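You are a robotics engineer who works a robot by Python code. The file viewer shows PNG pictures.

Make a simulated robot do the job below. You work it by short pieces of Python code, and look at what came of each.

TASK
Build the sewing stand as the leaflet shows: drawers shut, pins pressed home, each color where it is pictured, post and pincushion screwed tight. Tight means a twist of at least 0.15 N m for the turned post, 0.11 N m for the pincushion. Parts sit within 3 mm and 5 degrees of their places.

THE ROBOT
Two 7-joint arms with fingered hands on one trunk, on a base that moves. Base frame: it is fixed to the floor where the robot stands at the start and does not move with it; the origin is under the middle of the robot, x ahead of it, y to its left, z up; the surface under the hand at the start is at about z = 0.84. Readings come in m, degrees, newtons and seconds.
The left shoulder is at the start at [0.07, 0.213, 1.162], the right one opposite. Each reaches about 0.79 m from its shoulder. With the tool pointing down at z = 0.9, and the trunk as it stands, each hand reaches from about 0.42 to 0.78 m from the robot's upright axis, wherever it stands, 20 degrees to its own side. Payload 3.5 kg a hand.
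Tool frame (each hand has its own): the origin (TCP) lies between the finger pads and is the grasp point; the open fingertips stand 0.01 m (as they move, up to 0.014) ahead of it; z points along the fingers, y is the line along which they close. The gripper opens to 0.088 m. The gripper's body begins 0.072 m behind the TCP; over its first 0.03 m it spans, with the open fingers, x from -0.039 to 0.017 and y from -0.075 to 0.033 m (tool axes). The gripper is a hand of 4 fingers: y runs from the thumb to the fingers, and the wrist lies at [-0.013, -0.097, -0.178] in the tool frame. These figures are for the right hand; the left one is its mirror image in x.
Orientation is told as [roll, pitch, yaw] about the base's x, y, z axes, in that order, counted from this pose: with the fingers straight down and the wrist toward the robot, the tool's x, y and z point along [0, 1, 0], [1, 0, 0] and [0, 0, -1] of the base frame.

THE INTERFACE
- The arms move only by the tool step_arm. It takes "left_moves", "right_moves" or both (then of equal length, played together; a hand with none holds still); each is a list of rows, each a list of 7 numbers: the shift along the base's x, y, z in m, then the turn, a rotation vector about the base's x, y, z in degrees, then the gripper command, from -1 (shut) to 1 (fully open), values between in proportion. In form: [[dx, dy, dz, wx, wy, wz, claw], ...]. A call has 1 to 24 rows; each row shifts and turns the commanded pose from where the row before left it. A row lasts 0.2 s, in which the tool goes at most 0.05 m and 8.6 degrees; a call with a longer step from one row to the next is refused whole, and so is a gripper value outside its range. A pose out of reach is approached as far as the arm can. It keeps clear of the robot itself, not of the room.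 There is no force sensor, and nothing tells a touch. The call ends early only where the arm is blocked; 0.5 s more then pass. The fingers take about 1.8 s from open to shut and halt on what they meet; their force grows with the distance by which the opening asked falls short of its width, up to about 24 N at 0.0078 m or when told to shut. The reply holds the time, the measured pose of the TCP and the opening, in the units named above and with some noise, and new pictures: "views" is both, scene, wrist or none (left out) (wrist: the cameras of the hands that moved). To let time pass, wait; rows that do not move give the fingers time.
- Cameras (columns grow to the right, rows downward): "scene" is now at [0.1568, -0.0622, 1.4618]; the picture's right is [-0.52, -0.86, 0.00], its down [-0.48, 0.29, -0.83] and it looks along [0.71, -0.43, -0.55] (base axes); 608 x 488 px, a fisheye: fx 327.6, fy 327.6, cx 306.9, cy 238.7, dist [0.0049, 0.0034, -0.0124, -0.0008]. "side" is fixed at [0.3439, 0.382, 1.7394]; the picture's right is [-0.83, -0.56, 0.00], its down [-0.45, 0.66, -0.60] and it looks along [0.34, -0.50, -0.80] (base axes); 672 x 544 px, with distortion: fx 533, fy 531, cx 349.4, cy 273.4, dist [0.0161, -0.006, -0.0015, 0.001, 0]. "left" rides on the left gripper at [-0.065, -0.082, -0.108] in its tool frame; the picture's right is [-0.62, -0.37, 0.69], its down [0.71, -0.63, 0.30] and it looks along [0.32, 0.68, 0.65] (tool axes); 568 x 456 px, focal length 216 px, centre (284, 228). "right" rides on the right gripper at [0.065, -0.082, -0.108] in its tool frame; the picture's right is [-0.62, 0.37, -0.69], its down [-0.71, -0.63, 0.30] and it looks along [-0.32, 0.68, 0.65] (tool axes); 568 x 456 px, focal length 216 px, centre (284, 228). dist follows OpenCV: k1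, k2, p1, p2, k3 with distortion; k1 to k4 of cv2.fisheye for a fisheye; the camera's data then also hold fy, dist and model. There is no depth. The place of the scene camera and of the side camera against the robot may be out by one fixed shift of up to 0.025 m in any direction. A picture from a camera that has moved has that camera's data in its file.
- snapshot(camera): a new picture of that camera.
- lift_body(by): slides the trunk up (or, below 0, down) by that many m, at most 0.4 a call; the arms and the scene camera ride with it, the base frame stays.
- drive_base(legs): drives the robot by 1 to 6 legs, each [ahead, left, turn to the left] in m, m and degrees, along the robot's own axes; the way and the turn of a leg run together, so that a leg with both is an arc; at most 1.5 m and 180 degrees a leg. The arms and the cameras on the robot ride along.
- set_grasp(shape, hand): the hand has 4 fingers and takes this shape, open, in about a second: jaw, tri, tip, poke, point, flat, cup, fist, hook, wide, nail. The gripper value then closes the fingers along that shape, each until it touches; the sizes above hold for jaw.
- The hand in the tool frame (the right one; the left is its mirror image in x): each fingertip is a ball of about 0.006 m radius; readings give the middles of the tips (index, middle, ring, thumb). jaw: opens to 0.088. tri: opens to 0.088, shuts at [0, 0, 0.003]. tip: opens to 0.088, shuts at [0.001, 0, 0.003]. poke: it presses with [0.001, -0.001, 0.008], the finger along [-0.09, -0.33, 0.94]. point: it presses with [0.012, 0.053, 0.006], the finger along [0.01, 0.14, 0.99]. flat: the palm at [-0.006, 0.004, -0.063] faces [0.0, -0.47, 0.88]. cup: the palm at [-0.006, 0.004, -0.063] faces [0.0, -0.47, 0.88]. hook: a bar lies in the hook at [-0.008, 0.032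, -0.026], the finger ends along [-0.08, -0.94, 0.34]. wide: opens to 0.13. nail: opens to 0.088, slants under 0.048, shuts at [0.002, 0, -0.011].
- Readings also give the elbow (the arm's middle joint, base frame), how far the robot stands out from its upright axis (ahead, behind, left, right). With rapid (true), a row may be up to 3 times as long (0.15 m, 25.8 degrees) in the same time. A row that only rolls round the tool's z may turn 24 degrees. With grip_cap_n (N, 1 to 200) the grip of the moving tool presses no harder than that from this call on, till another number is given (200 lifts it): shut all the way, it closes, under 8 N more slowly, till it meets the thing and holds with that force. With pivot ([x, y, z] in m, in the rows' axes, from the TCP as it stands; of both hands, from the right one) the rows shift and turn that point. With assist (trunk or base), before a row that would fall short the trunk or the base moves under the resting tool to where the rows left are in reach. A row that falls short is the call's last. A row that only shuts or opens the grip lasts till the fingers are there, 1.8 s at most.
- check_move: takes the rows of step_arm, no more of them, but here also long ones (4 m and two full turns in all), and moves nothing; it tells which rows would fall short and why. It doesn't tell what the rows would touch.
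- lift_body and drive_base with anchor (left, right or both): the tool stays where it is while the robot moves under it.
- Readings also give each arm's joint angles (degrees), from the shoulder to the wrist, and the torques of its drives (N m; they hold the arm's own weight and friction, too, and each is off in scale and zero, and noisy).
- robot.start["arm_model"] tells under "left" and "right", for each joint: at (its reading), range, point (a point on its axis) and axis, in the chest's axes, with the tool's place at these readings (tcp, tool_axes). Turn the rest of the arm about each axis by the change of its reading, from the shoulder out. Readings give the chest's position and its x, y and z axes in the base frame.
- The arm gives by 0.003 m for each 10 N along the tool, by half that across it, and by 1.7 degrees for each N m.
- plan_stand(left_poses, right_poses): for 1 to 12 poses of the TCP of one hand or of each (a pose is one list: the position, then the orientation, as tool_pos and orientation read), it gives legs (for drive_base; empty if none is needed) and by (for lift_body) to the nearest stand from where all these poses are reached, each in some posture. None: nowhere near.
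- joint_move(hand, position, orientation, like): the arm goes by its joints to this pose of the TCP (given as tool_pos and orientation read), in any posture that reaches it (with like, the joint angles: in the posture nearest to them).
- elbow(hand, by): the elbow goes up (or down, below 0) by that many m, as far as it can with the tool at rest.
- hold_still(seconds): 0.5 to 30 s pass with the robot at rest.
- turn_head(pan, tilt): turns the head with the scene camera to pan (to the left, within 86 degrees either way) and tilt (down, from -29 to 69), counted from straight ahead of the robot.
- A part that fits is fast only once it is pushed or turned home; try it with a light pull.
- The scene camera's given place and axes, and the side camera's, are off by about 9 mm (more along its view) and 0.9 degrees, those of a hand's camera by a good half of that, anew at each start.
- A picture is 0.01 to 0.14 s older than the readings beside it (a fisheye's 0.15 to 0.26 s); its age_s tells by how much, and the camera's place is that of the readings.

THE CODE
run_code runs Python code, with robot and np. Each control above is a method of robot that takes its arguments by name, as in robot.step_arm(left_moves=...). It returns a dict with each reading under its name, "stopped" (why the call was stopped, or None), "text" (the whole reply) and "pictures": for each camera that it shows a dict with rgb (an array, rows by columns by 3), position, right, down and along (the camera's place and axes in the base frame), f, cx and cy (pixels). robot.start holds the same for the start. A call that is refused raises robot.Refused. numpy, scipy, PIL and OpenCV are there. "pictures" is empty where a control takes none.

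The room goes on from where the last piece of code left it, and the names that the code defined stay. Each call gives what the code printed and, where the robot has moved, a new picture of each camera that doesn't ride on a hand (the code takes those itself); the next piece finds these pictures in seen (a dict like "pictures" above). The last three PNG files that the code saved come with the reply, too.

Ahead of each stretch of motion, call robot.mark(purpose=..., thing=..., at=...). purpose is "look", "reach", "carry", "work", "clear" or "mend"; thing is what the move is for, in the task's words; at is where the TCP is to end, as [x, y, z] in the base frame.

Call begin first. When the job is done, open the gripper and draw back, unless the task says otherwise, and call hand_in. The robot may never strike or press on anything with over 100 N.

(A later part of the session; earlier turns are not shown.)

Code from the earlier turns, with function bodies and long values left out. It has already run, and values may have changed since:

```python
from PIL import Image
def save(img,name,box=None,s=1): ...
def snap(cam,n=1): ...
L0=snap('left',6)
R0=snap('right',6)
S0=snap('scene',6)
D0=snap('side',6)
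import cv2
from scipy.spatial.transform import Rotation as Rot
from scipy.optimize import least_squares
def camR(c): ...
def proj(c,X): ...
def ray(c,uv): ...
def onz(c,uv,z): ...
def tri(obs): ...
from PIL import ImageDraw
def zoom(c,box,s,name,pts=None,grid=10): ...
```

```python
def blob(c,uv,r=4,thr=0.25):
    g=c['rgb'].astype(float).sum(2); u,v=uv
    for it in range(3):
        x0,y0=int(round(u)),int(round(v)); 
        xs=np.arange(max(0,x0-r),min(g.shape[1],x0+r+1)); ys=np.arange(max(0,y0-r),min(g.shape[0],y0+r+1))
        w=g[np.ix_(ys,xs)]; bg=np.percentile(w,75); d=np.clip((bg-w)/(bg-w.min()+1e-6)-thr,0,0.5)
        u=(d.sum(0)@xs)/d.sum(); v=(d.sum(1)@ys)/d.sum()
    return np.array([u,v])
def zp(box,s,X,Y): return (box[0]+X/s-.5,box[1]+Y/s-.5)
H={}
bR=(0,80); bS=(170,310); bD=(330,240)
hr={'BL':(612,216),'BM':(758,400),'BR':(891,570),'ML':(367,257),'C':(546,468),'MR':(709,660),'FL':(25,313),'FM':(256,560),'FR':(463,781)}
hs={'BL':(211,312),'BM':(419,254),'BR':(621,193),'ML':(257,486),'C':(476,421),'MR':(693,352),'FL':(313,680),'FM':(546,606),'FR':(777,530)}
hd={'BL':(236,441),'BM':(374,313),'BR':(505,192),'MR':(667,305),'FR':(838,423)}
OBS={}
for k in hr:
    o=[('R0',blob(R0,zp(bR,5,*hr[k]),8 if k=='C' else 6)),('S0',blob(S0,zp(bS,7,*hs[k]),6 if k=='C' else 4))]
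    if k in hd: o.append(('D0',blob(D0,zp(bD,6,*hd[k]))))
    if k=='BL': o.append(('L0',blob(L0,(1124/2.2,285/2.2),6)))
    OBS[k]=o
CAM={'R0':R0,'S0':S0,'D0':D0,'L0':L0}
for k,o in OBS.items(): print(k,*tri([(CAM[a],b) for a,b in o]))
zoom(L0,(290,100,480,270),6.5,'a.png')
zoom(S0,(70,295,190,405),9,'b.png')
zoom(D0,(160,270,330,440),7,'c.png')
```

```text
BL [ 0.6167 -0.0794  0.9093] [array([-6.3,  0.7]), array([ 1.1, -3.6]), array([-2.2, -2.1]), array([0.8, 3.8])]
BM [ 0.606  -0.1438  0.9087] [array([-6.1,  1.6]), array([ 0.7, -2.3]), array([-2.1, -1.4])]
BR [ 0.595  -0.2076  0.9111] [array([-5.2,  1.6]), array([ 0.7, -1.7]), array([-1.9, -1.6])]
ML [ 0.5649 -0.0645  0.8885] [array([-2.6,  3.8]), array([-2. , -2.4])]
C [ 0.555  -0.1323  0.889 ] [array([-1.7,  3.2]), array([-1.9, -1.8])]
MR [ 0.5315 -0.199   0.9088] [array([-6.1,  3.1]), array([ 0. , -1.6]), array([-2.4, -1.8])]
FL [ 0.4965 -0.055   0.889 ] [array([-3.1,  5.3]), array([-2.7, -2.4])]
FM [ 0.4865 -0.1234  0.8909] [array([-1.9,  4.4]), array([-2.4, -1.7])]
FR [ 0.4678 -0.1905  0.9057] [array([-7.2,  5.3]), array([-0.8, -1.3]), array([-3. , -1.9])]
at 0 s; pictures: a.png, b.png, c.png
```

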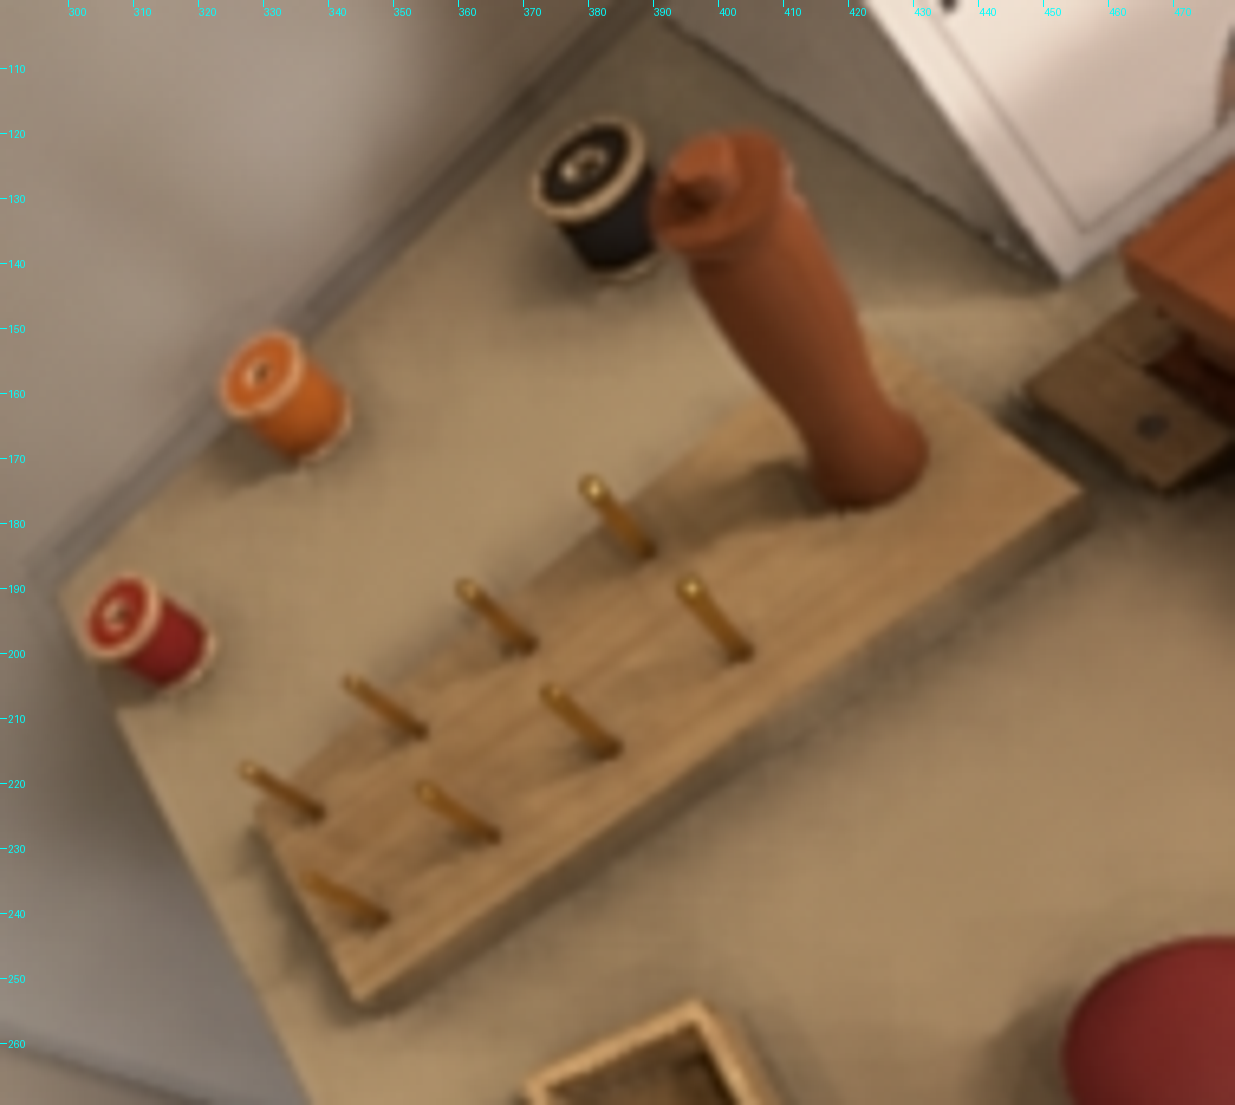

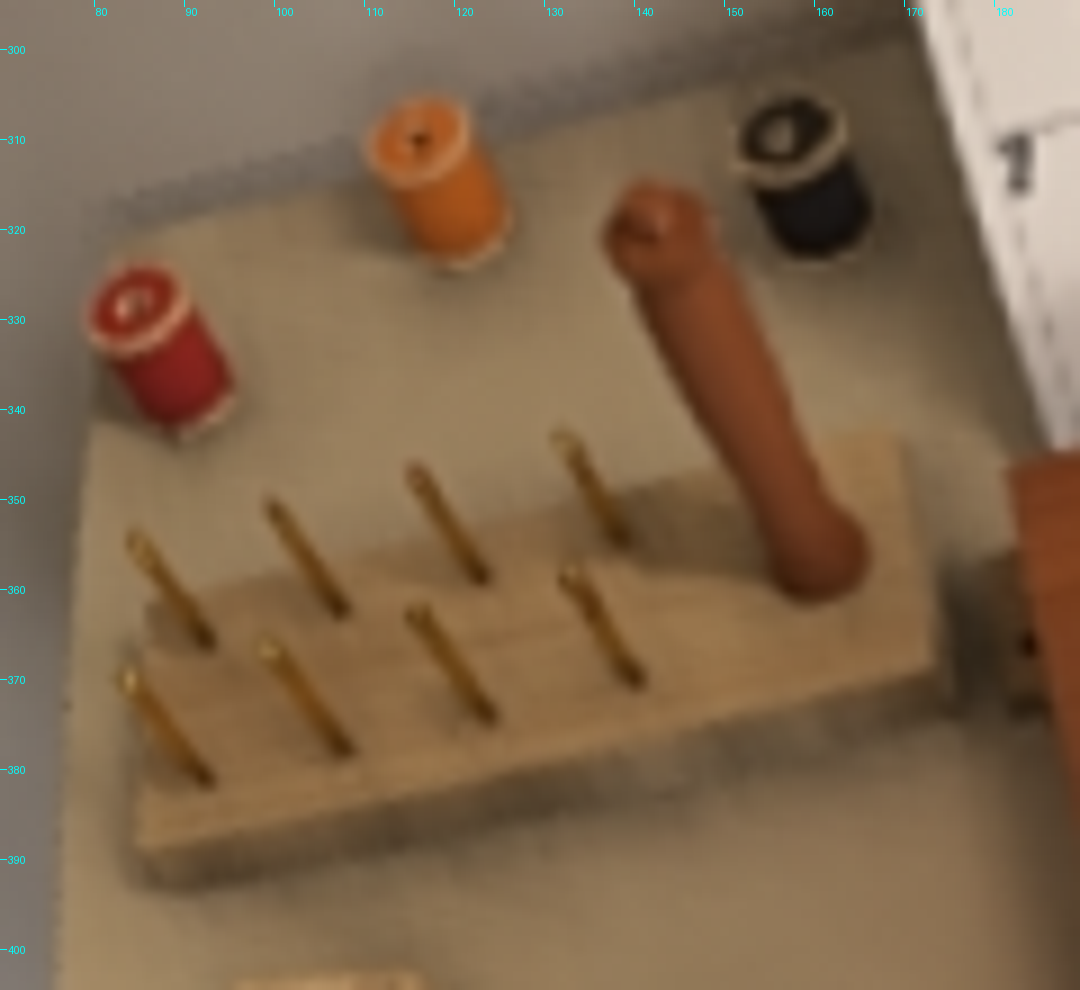

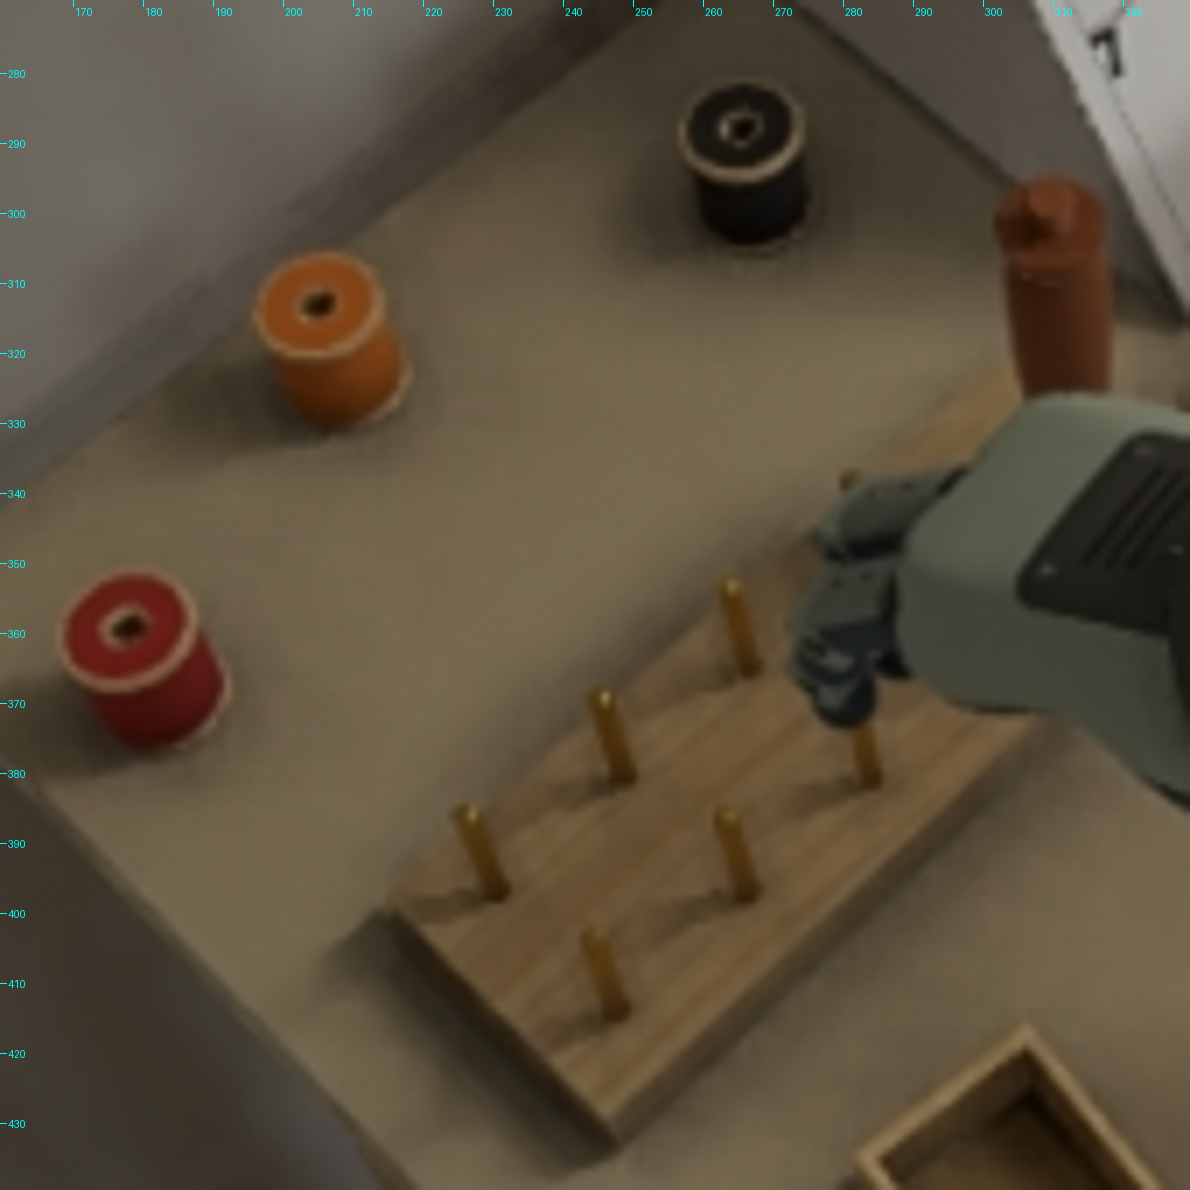

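```python
bL=(290,100); bS2=(70,295); bD2=(160,270)
def add(k,**o):
    OBS.setdefault(k,[])
    for a,b in o.items(): OBS[k].append((a,np.array(b,float)))
add('black',L0=zp(bL,6.5,585,168),S0=zp(bS2,9,785,137),D0=zp(bD2,7,742,128))
add('orange',L0=zp(bL,6.5,262,373),S0=zp(bS2,9,419,140),D0=zp(bD2,7,319,304))
add('red',L0=zp(bL,6.5,120,615),S0=zp(bS2,9,137,307),D0=zp(bD2,7,128,627))
add('rackFL',L0=zp(bL,6.5,357,998),S0=zp(bS2,9,136,848),D0=zp(bD2,7,610,1117))
add('rackFR',L0=zp(bL,6.5,1085,490),S0=zp(bS2,9,936,662))
add('posttop',L0=zp(bL,6.5,702,160),S0=zp(bS2,9,645,207),D0=zp(bD2,7,1048,202))
# pins: back row b0..b3 (left->right), front row f0..f3
lt={'b0':(248,771),'b1':(352,683),'b2':(466,589),'b3':(591,486),'f0':(308,878),'f1':(425,791),'f2':(550,692),'f3':(689,586)}
lb={'b0':(317,813),'b1':(420,733),'b2':(528,647),'b3':(647,550),'f0':(381,918),'f1':(492,835),'f2':(613,750),'f3':(742,653)}
st={'b0':(135,538),'b1':(273,505),'b2':(416,471),'b3':(562,437),'f0':(127,676),'f1':(268,648),'f2':(417,613),'f3':(570,574)}
sb={'b0':(208,643),'b1':(341,611),'b2':(482,578),'b3':(623,542),'f0':(206,780),'f1':(344,750),'f2':(488,717),'f3':(637,682)}
dt={'b0':(468,813),'b1':(602,697),'b2':(731,586),'f0':(594,935),'f1':(727,817)}
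db={'b0':(497,893),'b1':(624,778),'b2':(748,669),'f0':(617,1013),'f1':(747,894),'f2':(869,779)}
for k in lt:
    add('t'+k,L0=zp(bL,6.5,*lt[k]),S0=zp(bS2,9,*st[k])); add('u'+k,L0=zp(bL,6.5,*lb[k]),S0=zp(bS2,9,*sb[k]))
    if k in dt: add('t'+k,D0=zp(bD2,7,*dt[k]))
    if k in db: add('u'+k,D0=zp(bD2,7,*db[k]))
zoom(R0,(80,240,330,440),5,'a.png')
zoom(S0,(290,240,470,420),6.5,'b.png')
zoom(D0,(440,160,620,330),6.5,'c.png')
```

```text
at 0 s; pictures: a.png, b.png, c.png
```

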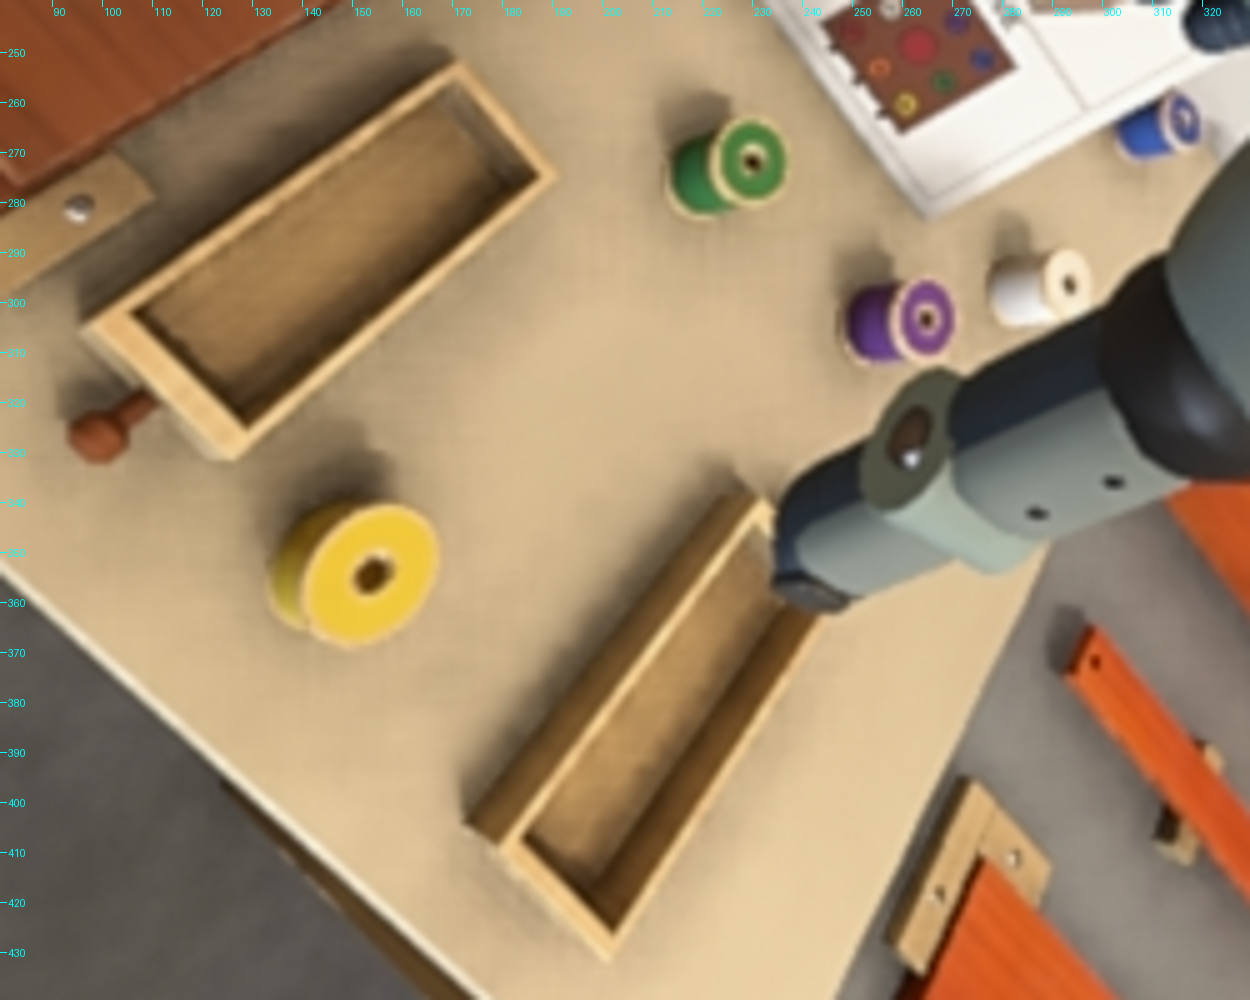

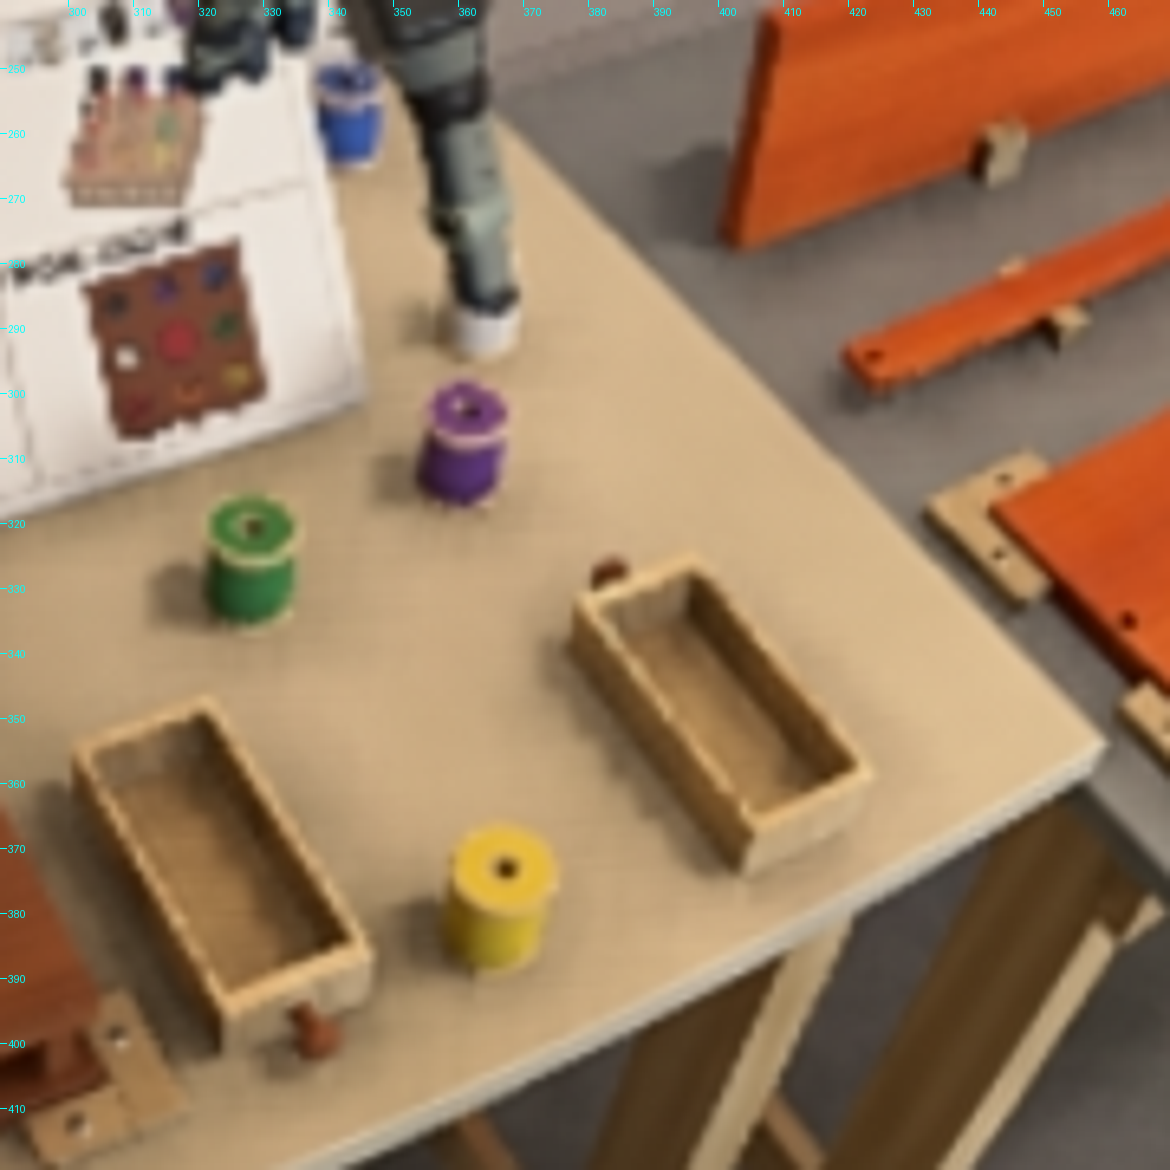

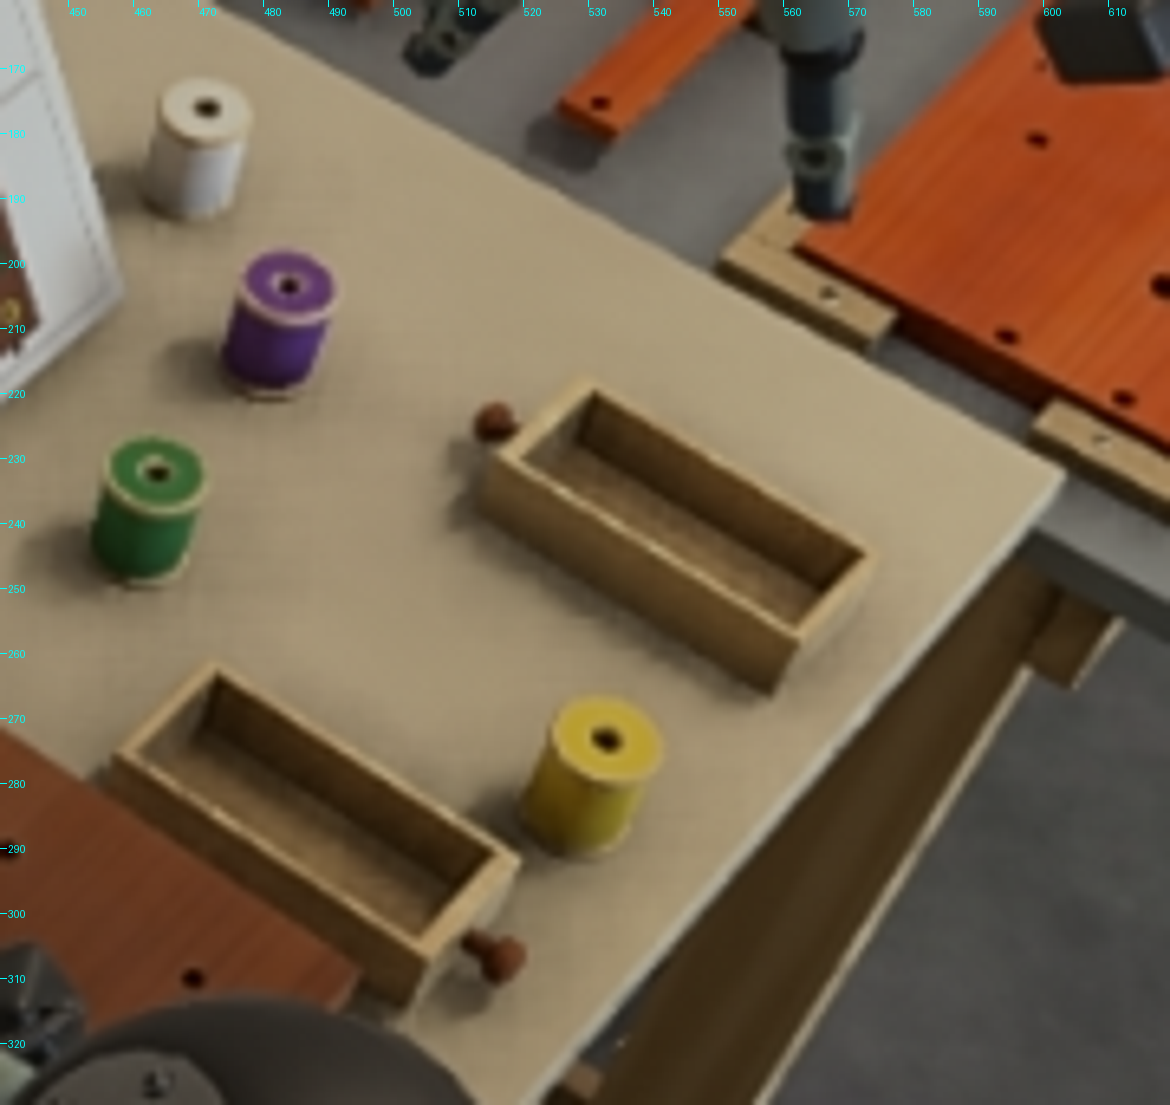

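```python
zoom(L0,(350,225,540,405),6,'a.png')
zoom(S0,(70,390,190,488),9,'b.png')
zoom(D0,(270,380,440,544),7,'c.png')
```

```text
at 0 s; pictures: a.png, b.png, c.png
```

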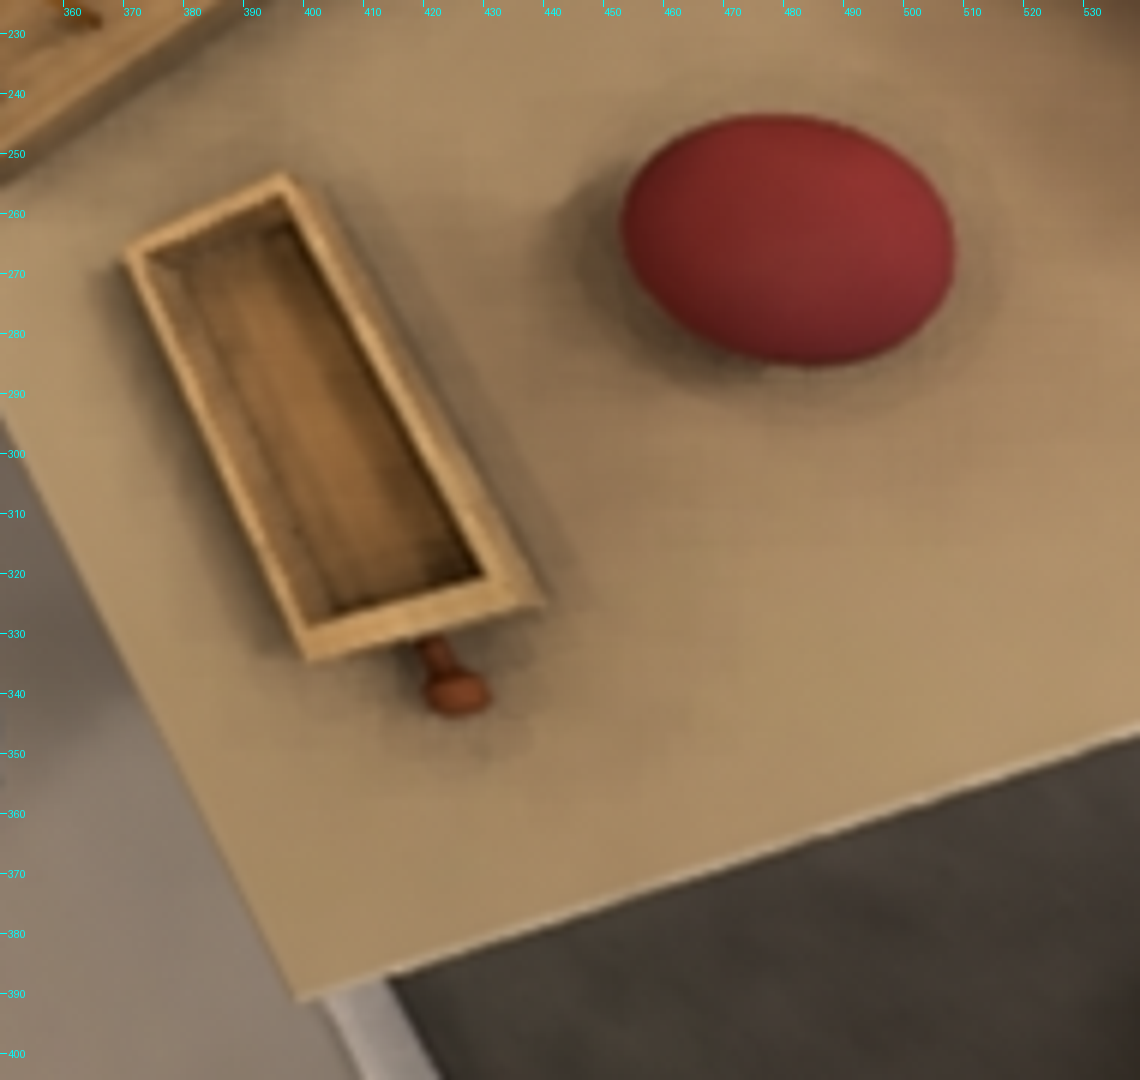

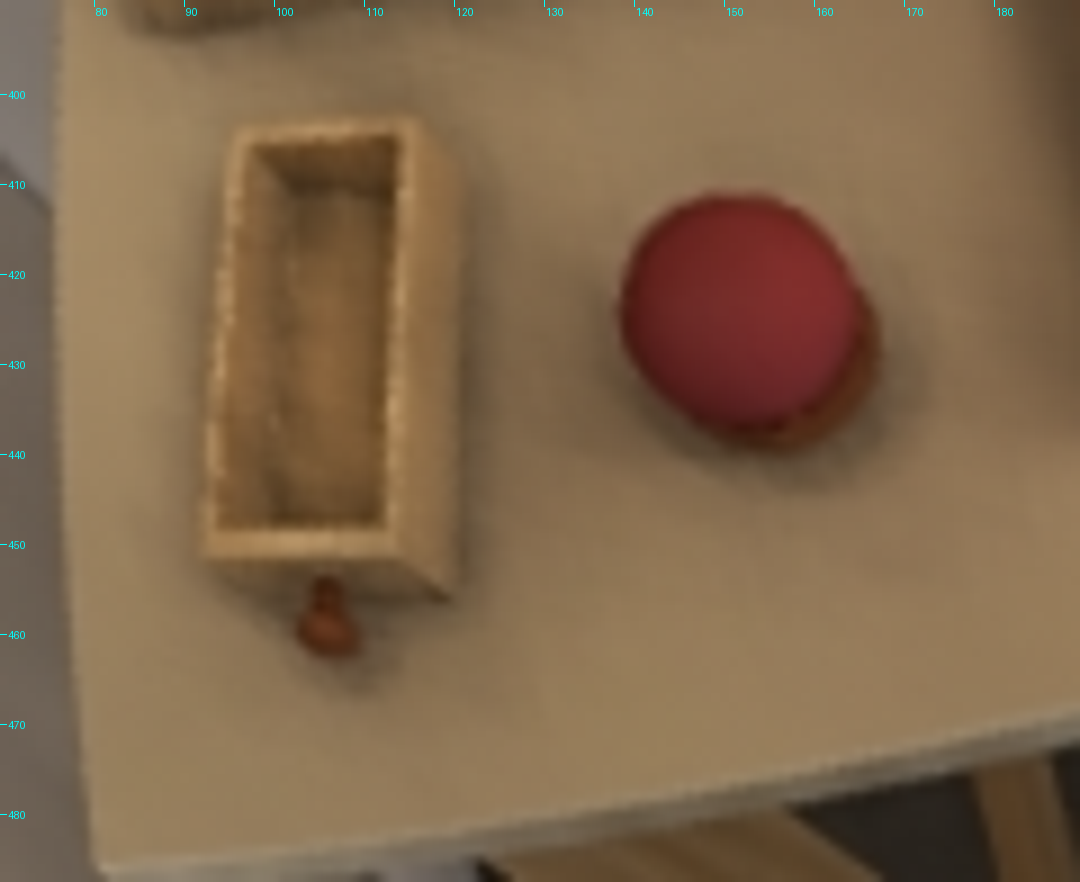

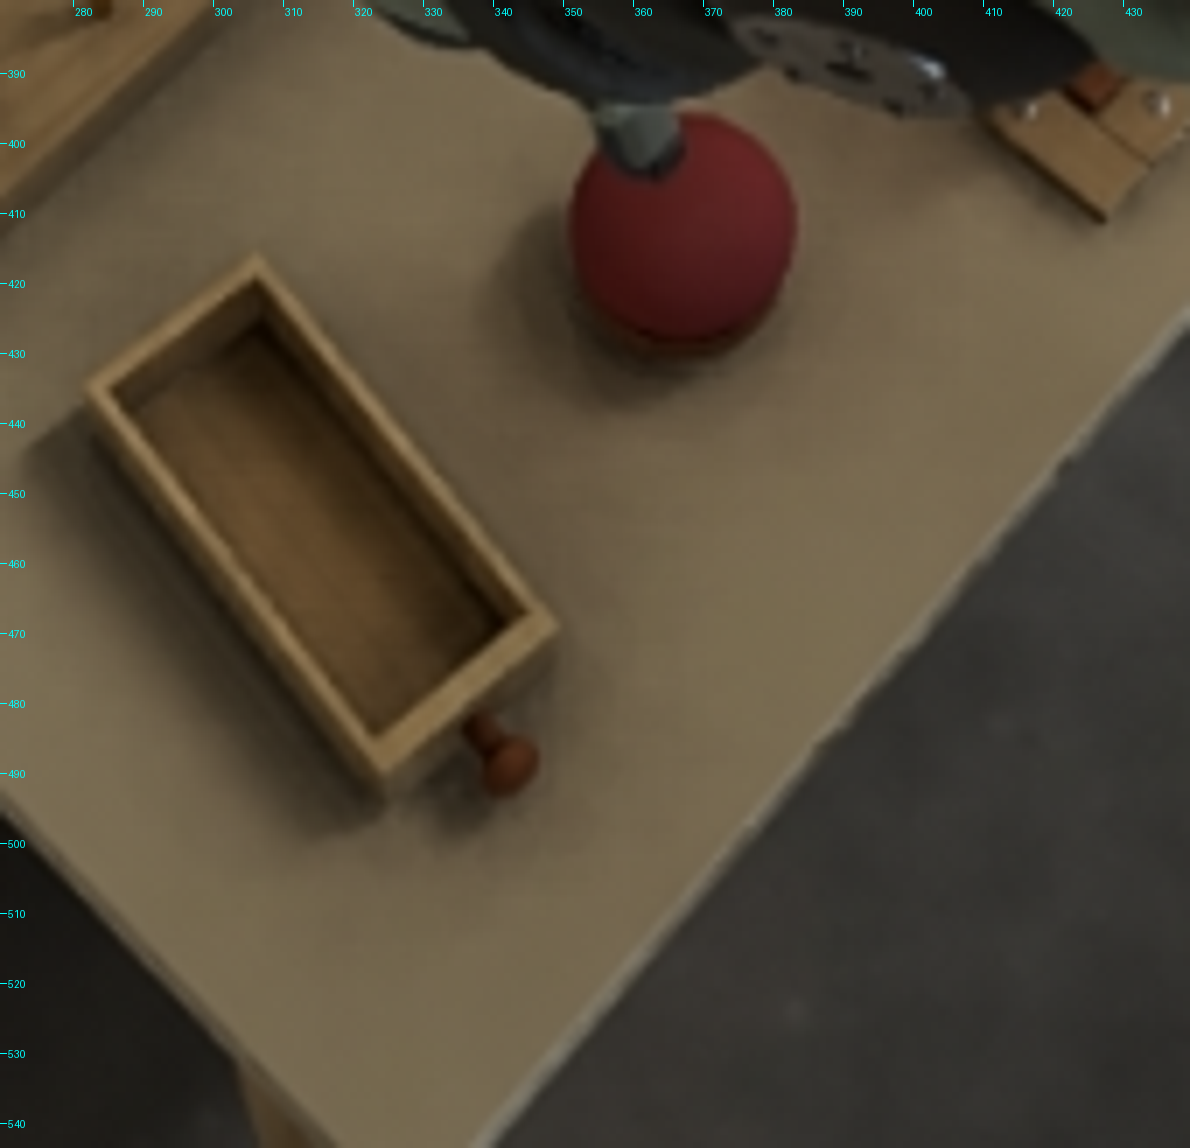

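```python
r_=lambda X,Y: zp((80,240),5,X,Y); s_=lambda X,Y: zp((290,240),6.5,X,Y); d_=lambda X,Y: zp((440,160),6.5,X,Y)
add('green',R0=r_(752,162),S0=s_(254,527),D0=d_(157,472))
add('purple',R0=r_(926,319),S0=s_(470,410),D0=d_(289,286))
add('white',R0=r_(1069,285),D0=d_(207,108))
add('yellow',R0=r_(373,574),S0=s_(506,868),D0=d_(606,739))
add('blue',R0=r_(1184,120),S0=s_(350,80))
add('d2BL',R0=r_(459,59),S0=s_(72,748),D0=d_(112,754))
add('d2BR',R0=r_(558,175),S0=s_(210,696),D0=d_(215,660))
add('d2FL',R0=r_(83,326),S0=s_(223,1015),D0=d_(425,963))
add('d2FR',R0=r_(232,457),S0=s_(372,955),D0=d_(521,859))
add('d2knob',R0=r_(98,436),S0=s_(318,1037),D0=d_(502,960))
add('d3nearL',R0=r_(500,850),S0=s_(752,833),D0=d_(800,648))
add('d3nearR',R0=r_(609,963),S0=s_(874,772),D0=d_(879,555))
add('d3farL',S0=s_(574,598),D0=d_(490,452))
add('d3farR',S0=s_(692,552),D0=d_(585,376))
add('d3knob',S0=s_(610,575),D0=d_(495,422))
add('tabFR',S0=s_(1106,742),D0=d_(1066,474))
l_=lambda X,Y: zp((350,225),6,X,Y); s_=lambda X,Y: zp((70,390),9,X,Y); d_=lambda X,Y: zp((270,380),7,X,Y)
add('d1BL',L0=l_(121,253),S0=s_(231,128),D0=d_(85,386))
add('d1BR',L0=l_(286,171),S0=s_(417,117),D0=d_(257,252))
add('d1FL',L0=l_(308,661),S0=s_(201,558),D0=d_(381,777))
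add('d1FR',L0=l_(520,600),S0=s_(402,556),D0=d_(560,625))
add('d1knob',L0=l_(456,692),S0=s_(328,632),D0=d_(510,766))
add('tabFL',L0=l_(299,1000),S0=s_(100,868))
add('cush',L0=l_(787,240),S0=s_(738,310),D0=d_(684,226))
add('cabBL',L0=zp(bL,6.5,1122,251),S0=zp(bS,7,82,260),D0=zp(bD,6,73,452),R0=zp(bR,5,645,100))
add('cabBR',S0=zp(bS,7,692,86),D0=zp(bD,6,490,75),R0=zp(bR,5,1030,608))
add('cabFR',S0=zp(bS,7,946,578),D0=zp(bD,6,995,412),R0=zp(bR,5,421,975))
add('scrFR1',R0=zp(bR,5,308,1002),S0=zp(bS,7,923,721))
add('scrFR2',R0=zp(bR,5,479,1010),S0=zp(bS,7,967,626))
KIND={'R0':'right','S0':'scene','D0':'side','L0':'left'}
CAL={k:np.zeros(6) for k in ['right','left','scene','side']}; CAL['shift']=np.zeros(3)
def corr(c,kind,cal=None,extra=None):
    cal=cal or CAL; p=cal[kind].copy()
    if extra is not None: p=p+extra
    R=camR(c); o=dict(c); o['position']=c['position']+R@p[:3]+(cal['shift'] if kind in('scene','side') else 0)
    R2=R@Rot.from_rotvec(p[3:]).as_matrix(); o['right'],o['down'],o['along']=R2.T; return o
PTS={}; SIG={}
def BA(extra_res=None,verbose=True):
    global CAL,PTS,PEX
    keys=[k for k in OBS if len(OBS[k])>=2]; cams=list(CAM)
    X0=[PTS[k] if k in PTS else tri([(corr(CAM[a],KIND[a]),b) for a,b in OBS[k]])[0] for k in keys]
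    kinds=['right','left','scene','side']
    x0=np.concatenate([CAL[k] for k in kinds]+[CAL['shift'],np.zeros(6*len(cams)),np.ravel(X0)])
    idx={a:[(i,b,SIG.get(k,0.5)) for i,k in enumerate(keys) for aa,b in OBS[k] if aa==a] for a in cams}
    def un(x):
        cal={k:x[6*i:6*i+6] for i,k in enumerate(kinds)}; cal['shift']=x[24:27]
        ex=x[27:27+6*len(cams)].reshape(-1,6); return cal,ex,x[27+6*len(cams):].reshape(-1,3)
    def res(x):
        cal,ex,X=un(x); out=[]
        for j,a in enumerate(cams):
            if not idx[a]: continue
            c=corr(CAM[a],KIND[a],cal,ex[j]); I=[i for i,b,s in idx[a]]
            out.append(((proj(c,X[I])-np.array([b for i,b,s in idx[a]]))/np.array([s for i,b,s in idx[a]])[:,None]).ravel())
        for k in kinds:
            s=0.55 if k in('left','right') else 1
            out.append(cal[k]/(s*np.array([.004,.004,.007,.009,.009,.009])))
        out.append(cal['shift']/.012)
        for j,a in enumerate(cams): out.append(ex[j]/(np.array([.0004]*3+[.0015]*3)*(0.05 if KIND[a]=='side' else 1)))
        if extra_res: out.append(np.array(extra_res(dict(zip(keys,X)),cal)))
        return np.concatenate(out)
    s=least_squares(res,x0,loss='soft_l1',f_scale=2,x_scale=0.003)
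    CAL,ex,X=un(s.x); PTS=dict(zip(keys,X)); PEX=dict(zip(cams,ex))
    if verbose:
        for k in keys: print(k,PTS[k],' '.join('%s:%.1f'%(a,np.linalg.norm(proj(corr(CAM[a],KIND[a],CAL,PEX[a]),PTS[k])[0]-b)) for a,b in OBS[k]))
    for k,v in CAL.items(): print(k,v[:3]*1000,np.degrees(v[3:]))
    print('cost',s.cost,len(s.fun))
SIG.update(cush=2,posttop=1.5,blue=1)
def flat(P,cal):
    out=[]
    for grp,s in [(list(hr)+['cabBL','cabBR','cabFR'],.0003),(['black','orange','red','green','purple','white','yellow','blue'],.0005),(['tabFL','tabFR'],.0005),(['d1BL','d1BR','d1FL','d1FR','d2BL','d2BR','d2FL','d2FR','d3nearL','d3nearR','d3farL','d3farR'],.0005),(['u'+k for k in lt]+['rackFL','rackFR'],.0005),(['t'+k for k in lt],.0005)]:
        z=np.array([P[k][2] for k in grp]); out+=list((z-z.mean())/s)
    return out
BA(flat)
```

```text
BL [ 0.6223 -0.0817  0.9097] R0:0.1 S0:0.3 D0:0.1 L0:0.1
BM [ 0.6126 -0.1465  0.9097] R0:0.1 S0:0.2 D0:0.1
BR [ 0.6026 -0.2106  0.9097] R0:0.1 S0:0.1 D0:0.1
ML [ 0.5577 -0.0724  0.9097] R0:0.0 S0:0.1
C [ 0.5478 -0.1367  0.9097] R0:0.0 S0:0.1
MR [ 0.538  -0.201   0.9097] R0:0.0 S0:0.1 D0:0.1
FL [ 0.4931 -0.0626  0.9097] R0:0.1 S0:0.2
FM [ 0.4834 -0.1273  0.9097] R0:0.1 S0:0.1
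FR [ 0.4737 -0.1916  0.9097] R0:0.1 S0:0.1 D0:0.1
black [ 0.8248 -0.0268  0.8922] L0:0.2 S0:0.2 D0:0.2
orange [0.8807 0.0812 0.8921] L0:0.2 S0:0.3 D0:0.1
red [0.8531 0.1792 0.8921] L0:0.2 S0:0.2 D0:0.1
rackFL [0.6778 0.2039 0.8726] L0:0.4 S0:0.6 D0:0.5
rackFR [ 0.6438 -0.0162  0.8725] L0:0.2 S0:0.4
posttop [0.6893 0.0017 1.0038] L0:0.3 S0:0.5 D0:0.1
tb0 [0.7368 0.175  0.9169] L0:0.2 S0:0.1 D0:0.1
ub0 [0.7377 0.1759 0.8725] L0:0.3 S0:0.1 D0:0.2
tb1 [0.7308 0.134  0.9169] L0:0.2 S0:0.2 D0:0.0
ub1 [0.7318 0.1347 0.8724] L0:0.2 S0:0.1 D0:0.1
tb2 [0.7245 0.0931 0.9169] L0:0.2 S0:0.3 D0:0.1
ub2 [0.7256 0.0936 0.8724] L0:0.0 S0:0.2 D0:0.2
tb3 [0.7178 0.0522 0.9169] L0:0.1 S0:0.2
ub3 [0.7199 0.0519 0.8725] L0:0.2 S0:0.2
tf0 [0.6924 0.1815 0.9169] L0:0.2 S0:0.1 D0:0.1
uf0 [0.6929 0.1825 0.8724] L0:0.2 S0:0.2 D0:0.2
tf1 [0.6857 0.141  0.9168] L0:0.2 S0:0.1 D0:0.2
uf1 [0.6867 0.1411 0.8724] L0:0.4 S0:0.2 D0:0.2
tf2 [0.6798 0.0995 0.9169] L0:0.1 S0:0.1
uf2 [0.6805 0.1002 0.8724] L0:0.2 S0:0.1 D0:0.3
tf3 [0.6736 0.0585 0.9169] L0:0.1 S0:0.2
uf3 [0.6743 0.0589 0.8724] L0:0.1 S0:0.2
green [ 0.5735 -0.3726  0.8921] R0:0.3 S0:0.2 D0:0.2
purple [ 0.5752 -0.4728  0.8921] R0:0.2 S0:0.3 D0:0.2
white [ 0.6369 -0.5347  0.8921] R0:0.3 D0:0.3
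yellow [ 0.412  -0.3525  0.8921] R0:0.1 S0:0.3 D0:0.1
blue [ 0.7676 -0.5655  0.8921] R0:0.1 S0:0.1
d2BL [ 0.5352 -0.2727  0.8799] R0:0.1 S0:0.3 D0:0.4
d2BR [ 0.5271 -0.3227  0.8801] R0:0.3 S0:0.2 D0:0.5
d2FL [ 0.4231 -0.2559  0.88  ] R0:0.5 S0:0.5 D0:0.7
d2FR [ 0.4169 -0.3059  0.8799] R0:0.4 S0:0.5 D0:0.3
d2knob [ 0.407  -0.2792  0.8669] R0:0.1 S0:0.3 D0:0.2
d3nearL [ 0.378  -0.4324  0.8799] R0:0.5 S0:0.4 D0:0.7
d3nearR [ 0.3695 -0.4816  0.88  ] R0:0.2 S0:0.1 D0:0.4
d3farL [ 0.4905 -0.4523  0.88  ] S0:0.3 D0:0.3
d3farR [ 0.4793 -0.5015  0.8801] S0:0.4 D0:0.4
d3knob [ 0.497  -0.4783  0.8675] S0:0.0 D0:0.0
tabFR [ 0.3317 -0.5815  0.8502] S0:0.1 D0:0.1
d1BL [0.621  0.1805 0.8802] L0:0.5 S0:0.5 D0:0.4
d1BR [0.6076 0.1313 0.88  ] L0:0.0 S0:0.1 D0:0.1
d1FL [0.5127 0.2115 0.88  ] L0:0.3 S0:0.2 D0:0.2
d1FR [0.4991 0.1625 0.8799] L0:0.3 S0:0.5 D0:0.1
d1knob [0.493  0.1908 0.8662] L0:0.1 S0:0.1 D0:0.1
tabFL [0.46   0.275  0.8502] L0:0.0 S0:0.0
cush [0.5262 0.0679 0.8814] L0:0.5 S0:0.4 D0:0.7
cabBL [ 0.6621 -0.0518  0.9096] L0:0.1 S0:0.1 D0:0.7 R0:0.5
cabBR [ 0.6315 -0.2495  0.9097] S0:0.4 D0:0.5 R0:0.7
cabFR [ 0.4363 -0.2213  0.9098] S0:0.2 D0:0.5 R0:0.2
scrFR1 [ 0.426  -0.2061  0.8571] R0:0.1 S0:0.1
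scrFR2 [ 0.4455 -0.2334  0.8568] R0:0.1 S0:0.2
right [-0.3549  1.4384 -1.724 ] [ 0.1197  0.0365 -0.3214]
left [-1.1878 -0.2872  1.8021] [-0.1946  0.0816 -0.0897]
scene [-2.5151  2.8434  2.0842] [0.1723 0.8516 1.5488]
side [ 0.982  -3.8026  0.5328] [-0.0451  0.0009 -0.3037]
shift [12.5524 -3.4584 -6.3753] []
cost 29.065761004782267 423
at 0 s; pictures: none, as the robot has not moved
```

```python
r=robot.snapshot(camera='right'); print(r.keys())
ps=[robot.snapshot(camera='right')['pictures']['right'] for i in range(6)]
for p in ps: print(p['position'],p['along'],p['age_s'])
import inspect
print([a for a in dir(robot) if not a.startswith('_')])
r=robot.check_move(right_moves=[[0,0.02,-0.2,0,0,82,1],[0,0,-0.075,0,0,0,1],[0,0,0.05,0,0,0,1],[-0.1,0.17,0,0,0,0,1],[0,0,-0.04,0,0,0,1]])
print(r['text'])
r=robot.check_move(right_moves=[[-0.02,-0.16,-0.2,0,0,-100,1],[0,0,-0.075,0,0,0,1],[0,0,0.05,0,0,0,1],[0,0,0,0,0,90,1],[-0.08,0.29,0,0,0,90,1],[0,0,-0.04,0,0,0,1]])
print(r['text'])
r=robot.check_move(left_moves=[[0,0.02,-0.2,0,0,-105,1],[0,0,-0.08,0,0,0,1],[0,0,0.05,0,0,0,1],[-0.16,-0.22,0,0,0,7,1],[0,0,-0.04,0,0,0,1]])
print(r['text'])
zoom(S0,(190,385,325,455),9,'a.png')
```

```text
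dict_keys(['stopped', 'text', 'taken', 'pictures'])
[ 0.3873 -0.2441  1.2525] [ 0.6819 -0.3246 -0.6554] 0.11
[ 0.3873 -0.2441  1.2525] [ 0.6819 -0.3246 -0.6554] 0.11
[ 0.3873 -0.2441  1.2525] [ 0.6819 -0.3246 -0.6554] 0.11
[ 0.3873 -0.2441  1.2525] [ 0.6819 -0.3246 -0.6554] 0.11
[ 0.3873 -0.2441  1.2525] [ 0.6819 -0.3246 -0.6554] 0.11
[ 0.3873 -0.2441  1.2525] [ 0.6819 -0.3246 -0.6554] 0.11
['Refused', 'start']
every row is in reach
right fingertips at the last pose, as now bent (base frame): [[0.367, -0.071, 0.878], [0.381, -0.072, 0.877], [0.395, -0.074, 0.88], [0.359, -0.17, 0.879]]
every row is in reach
right fingertips at the last pose, as now bent (base frame): [[0.369, -0.131, 0.878], [0.383, -0.132, 0.877], [0.397, -0.135, 0.88], [0.357, -0.229, 0.879]]
every row is in reach
left fingertips at the last pose, as now bent (base frame): [[0.364, -0.082, 0.88], [0.378, -0.085, 0.879], [0.392, -0.087, 0.882], [0.383, 0.015, 0.881]]
at 0 s; pictures: scene, side, a.png
```

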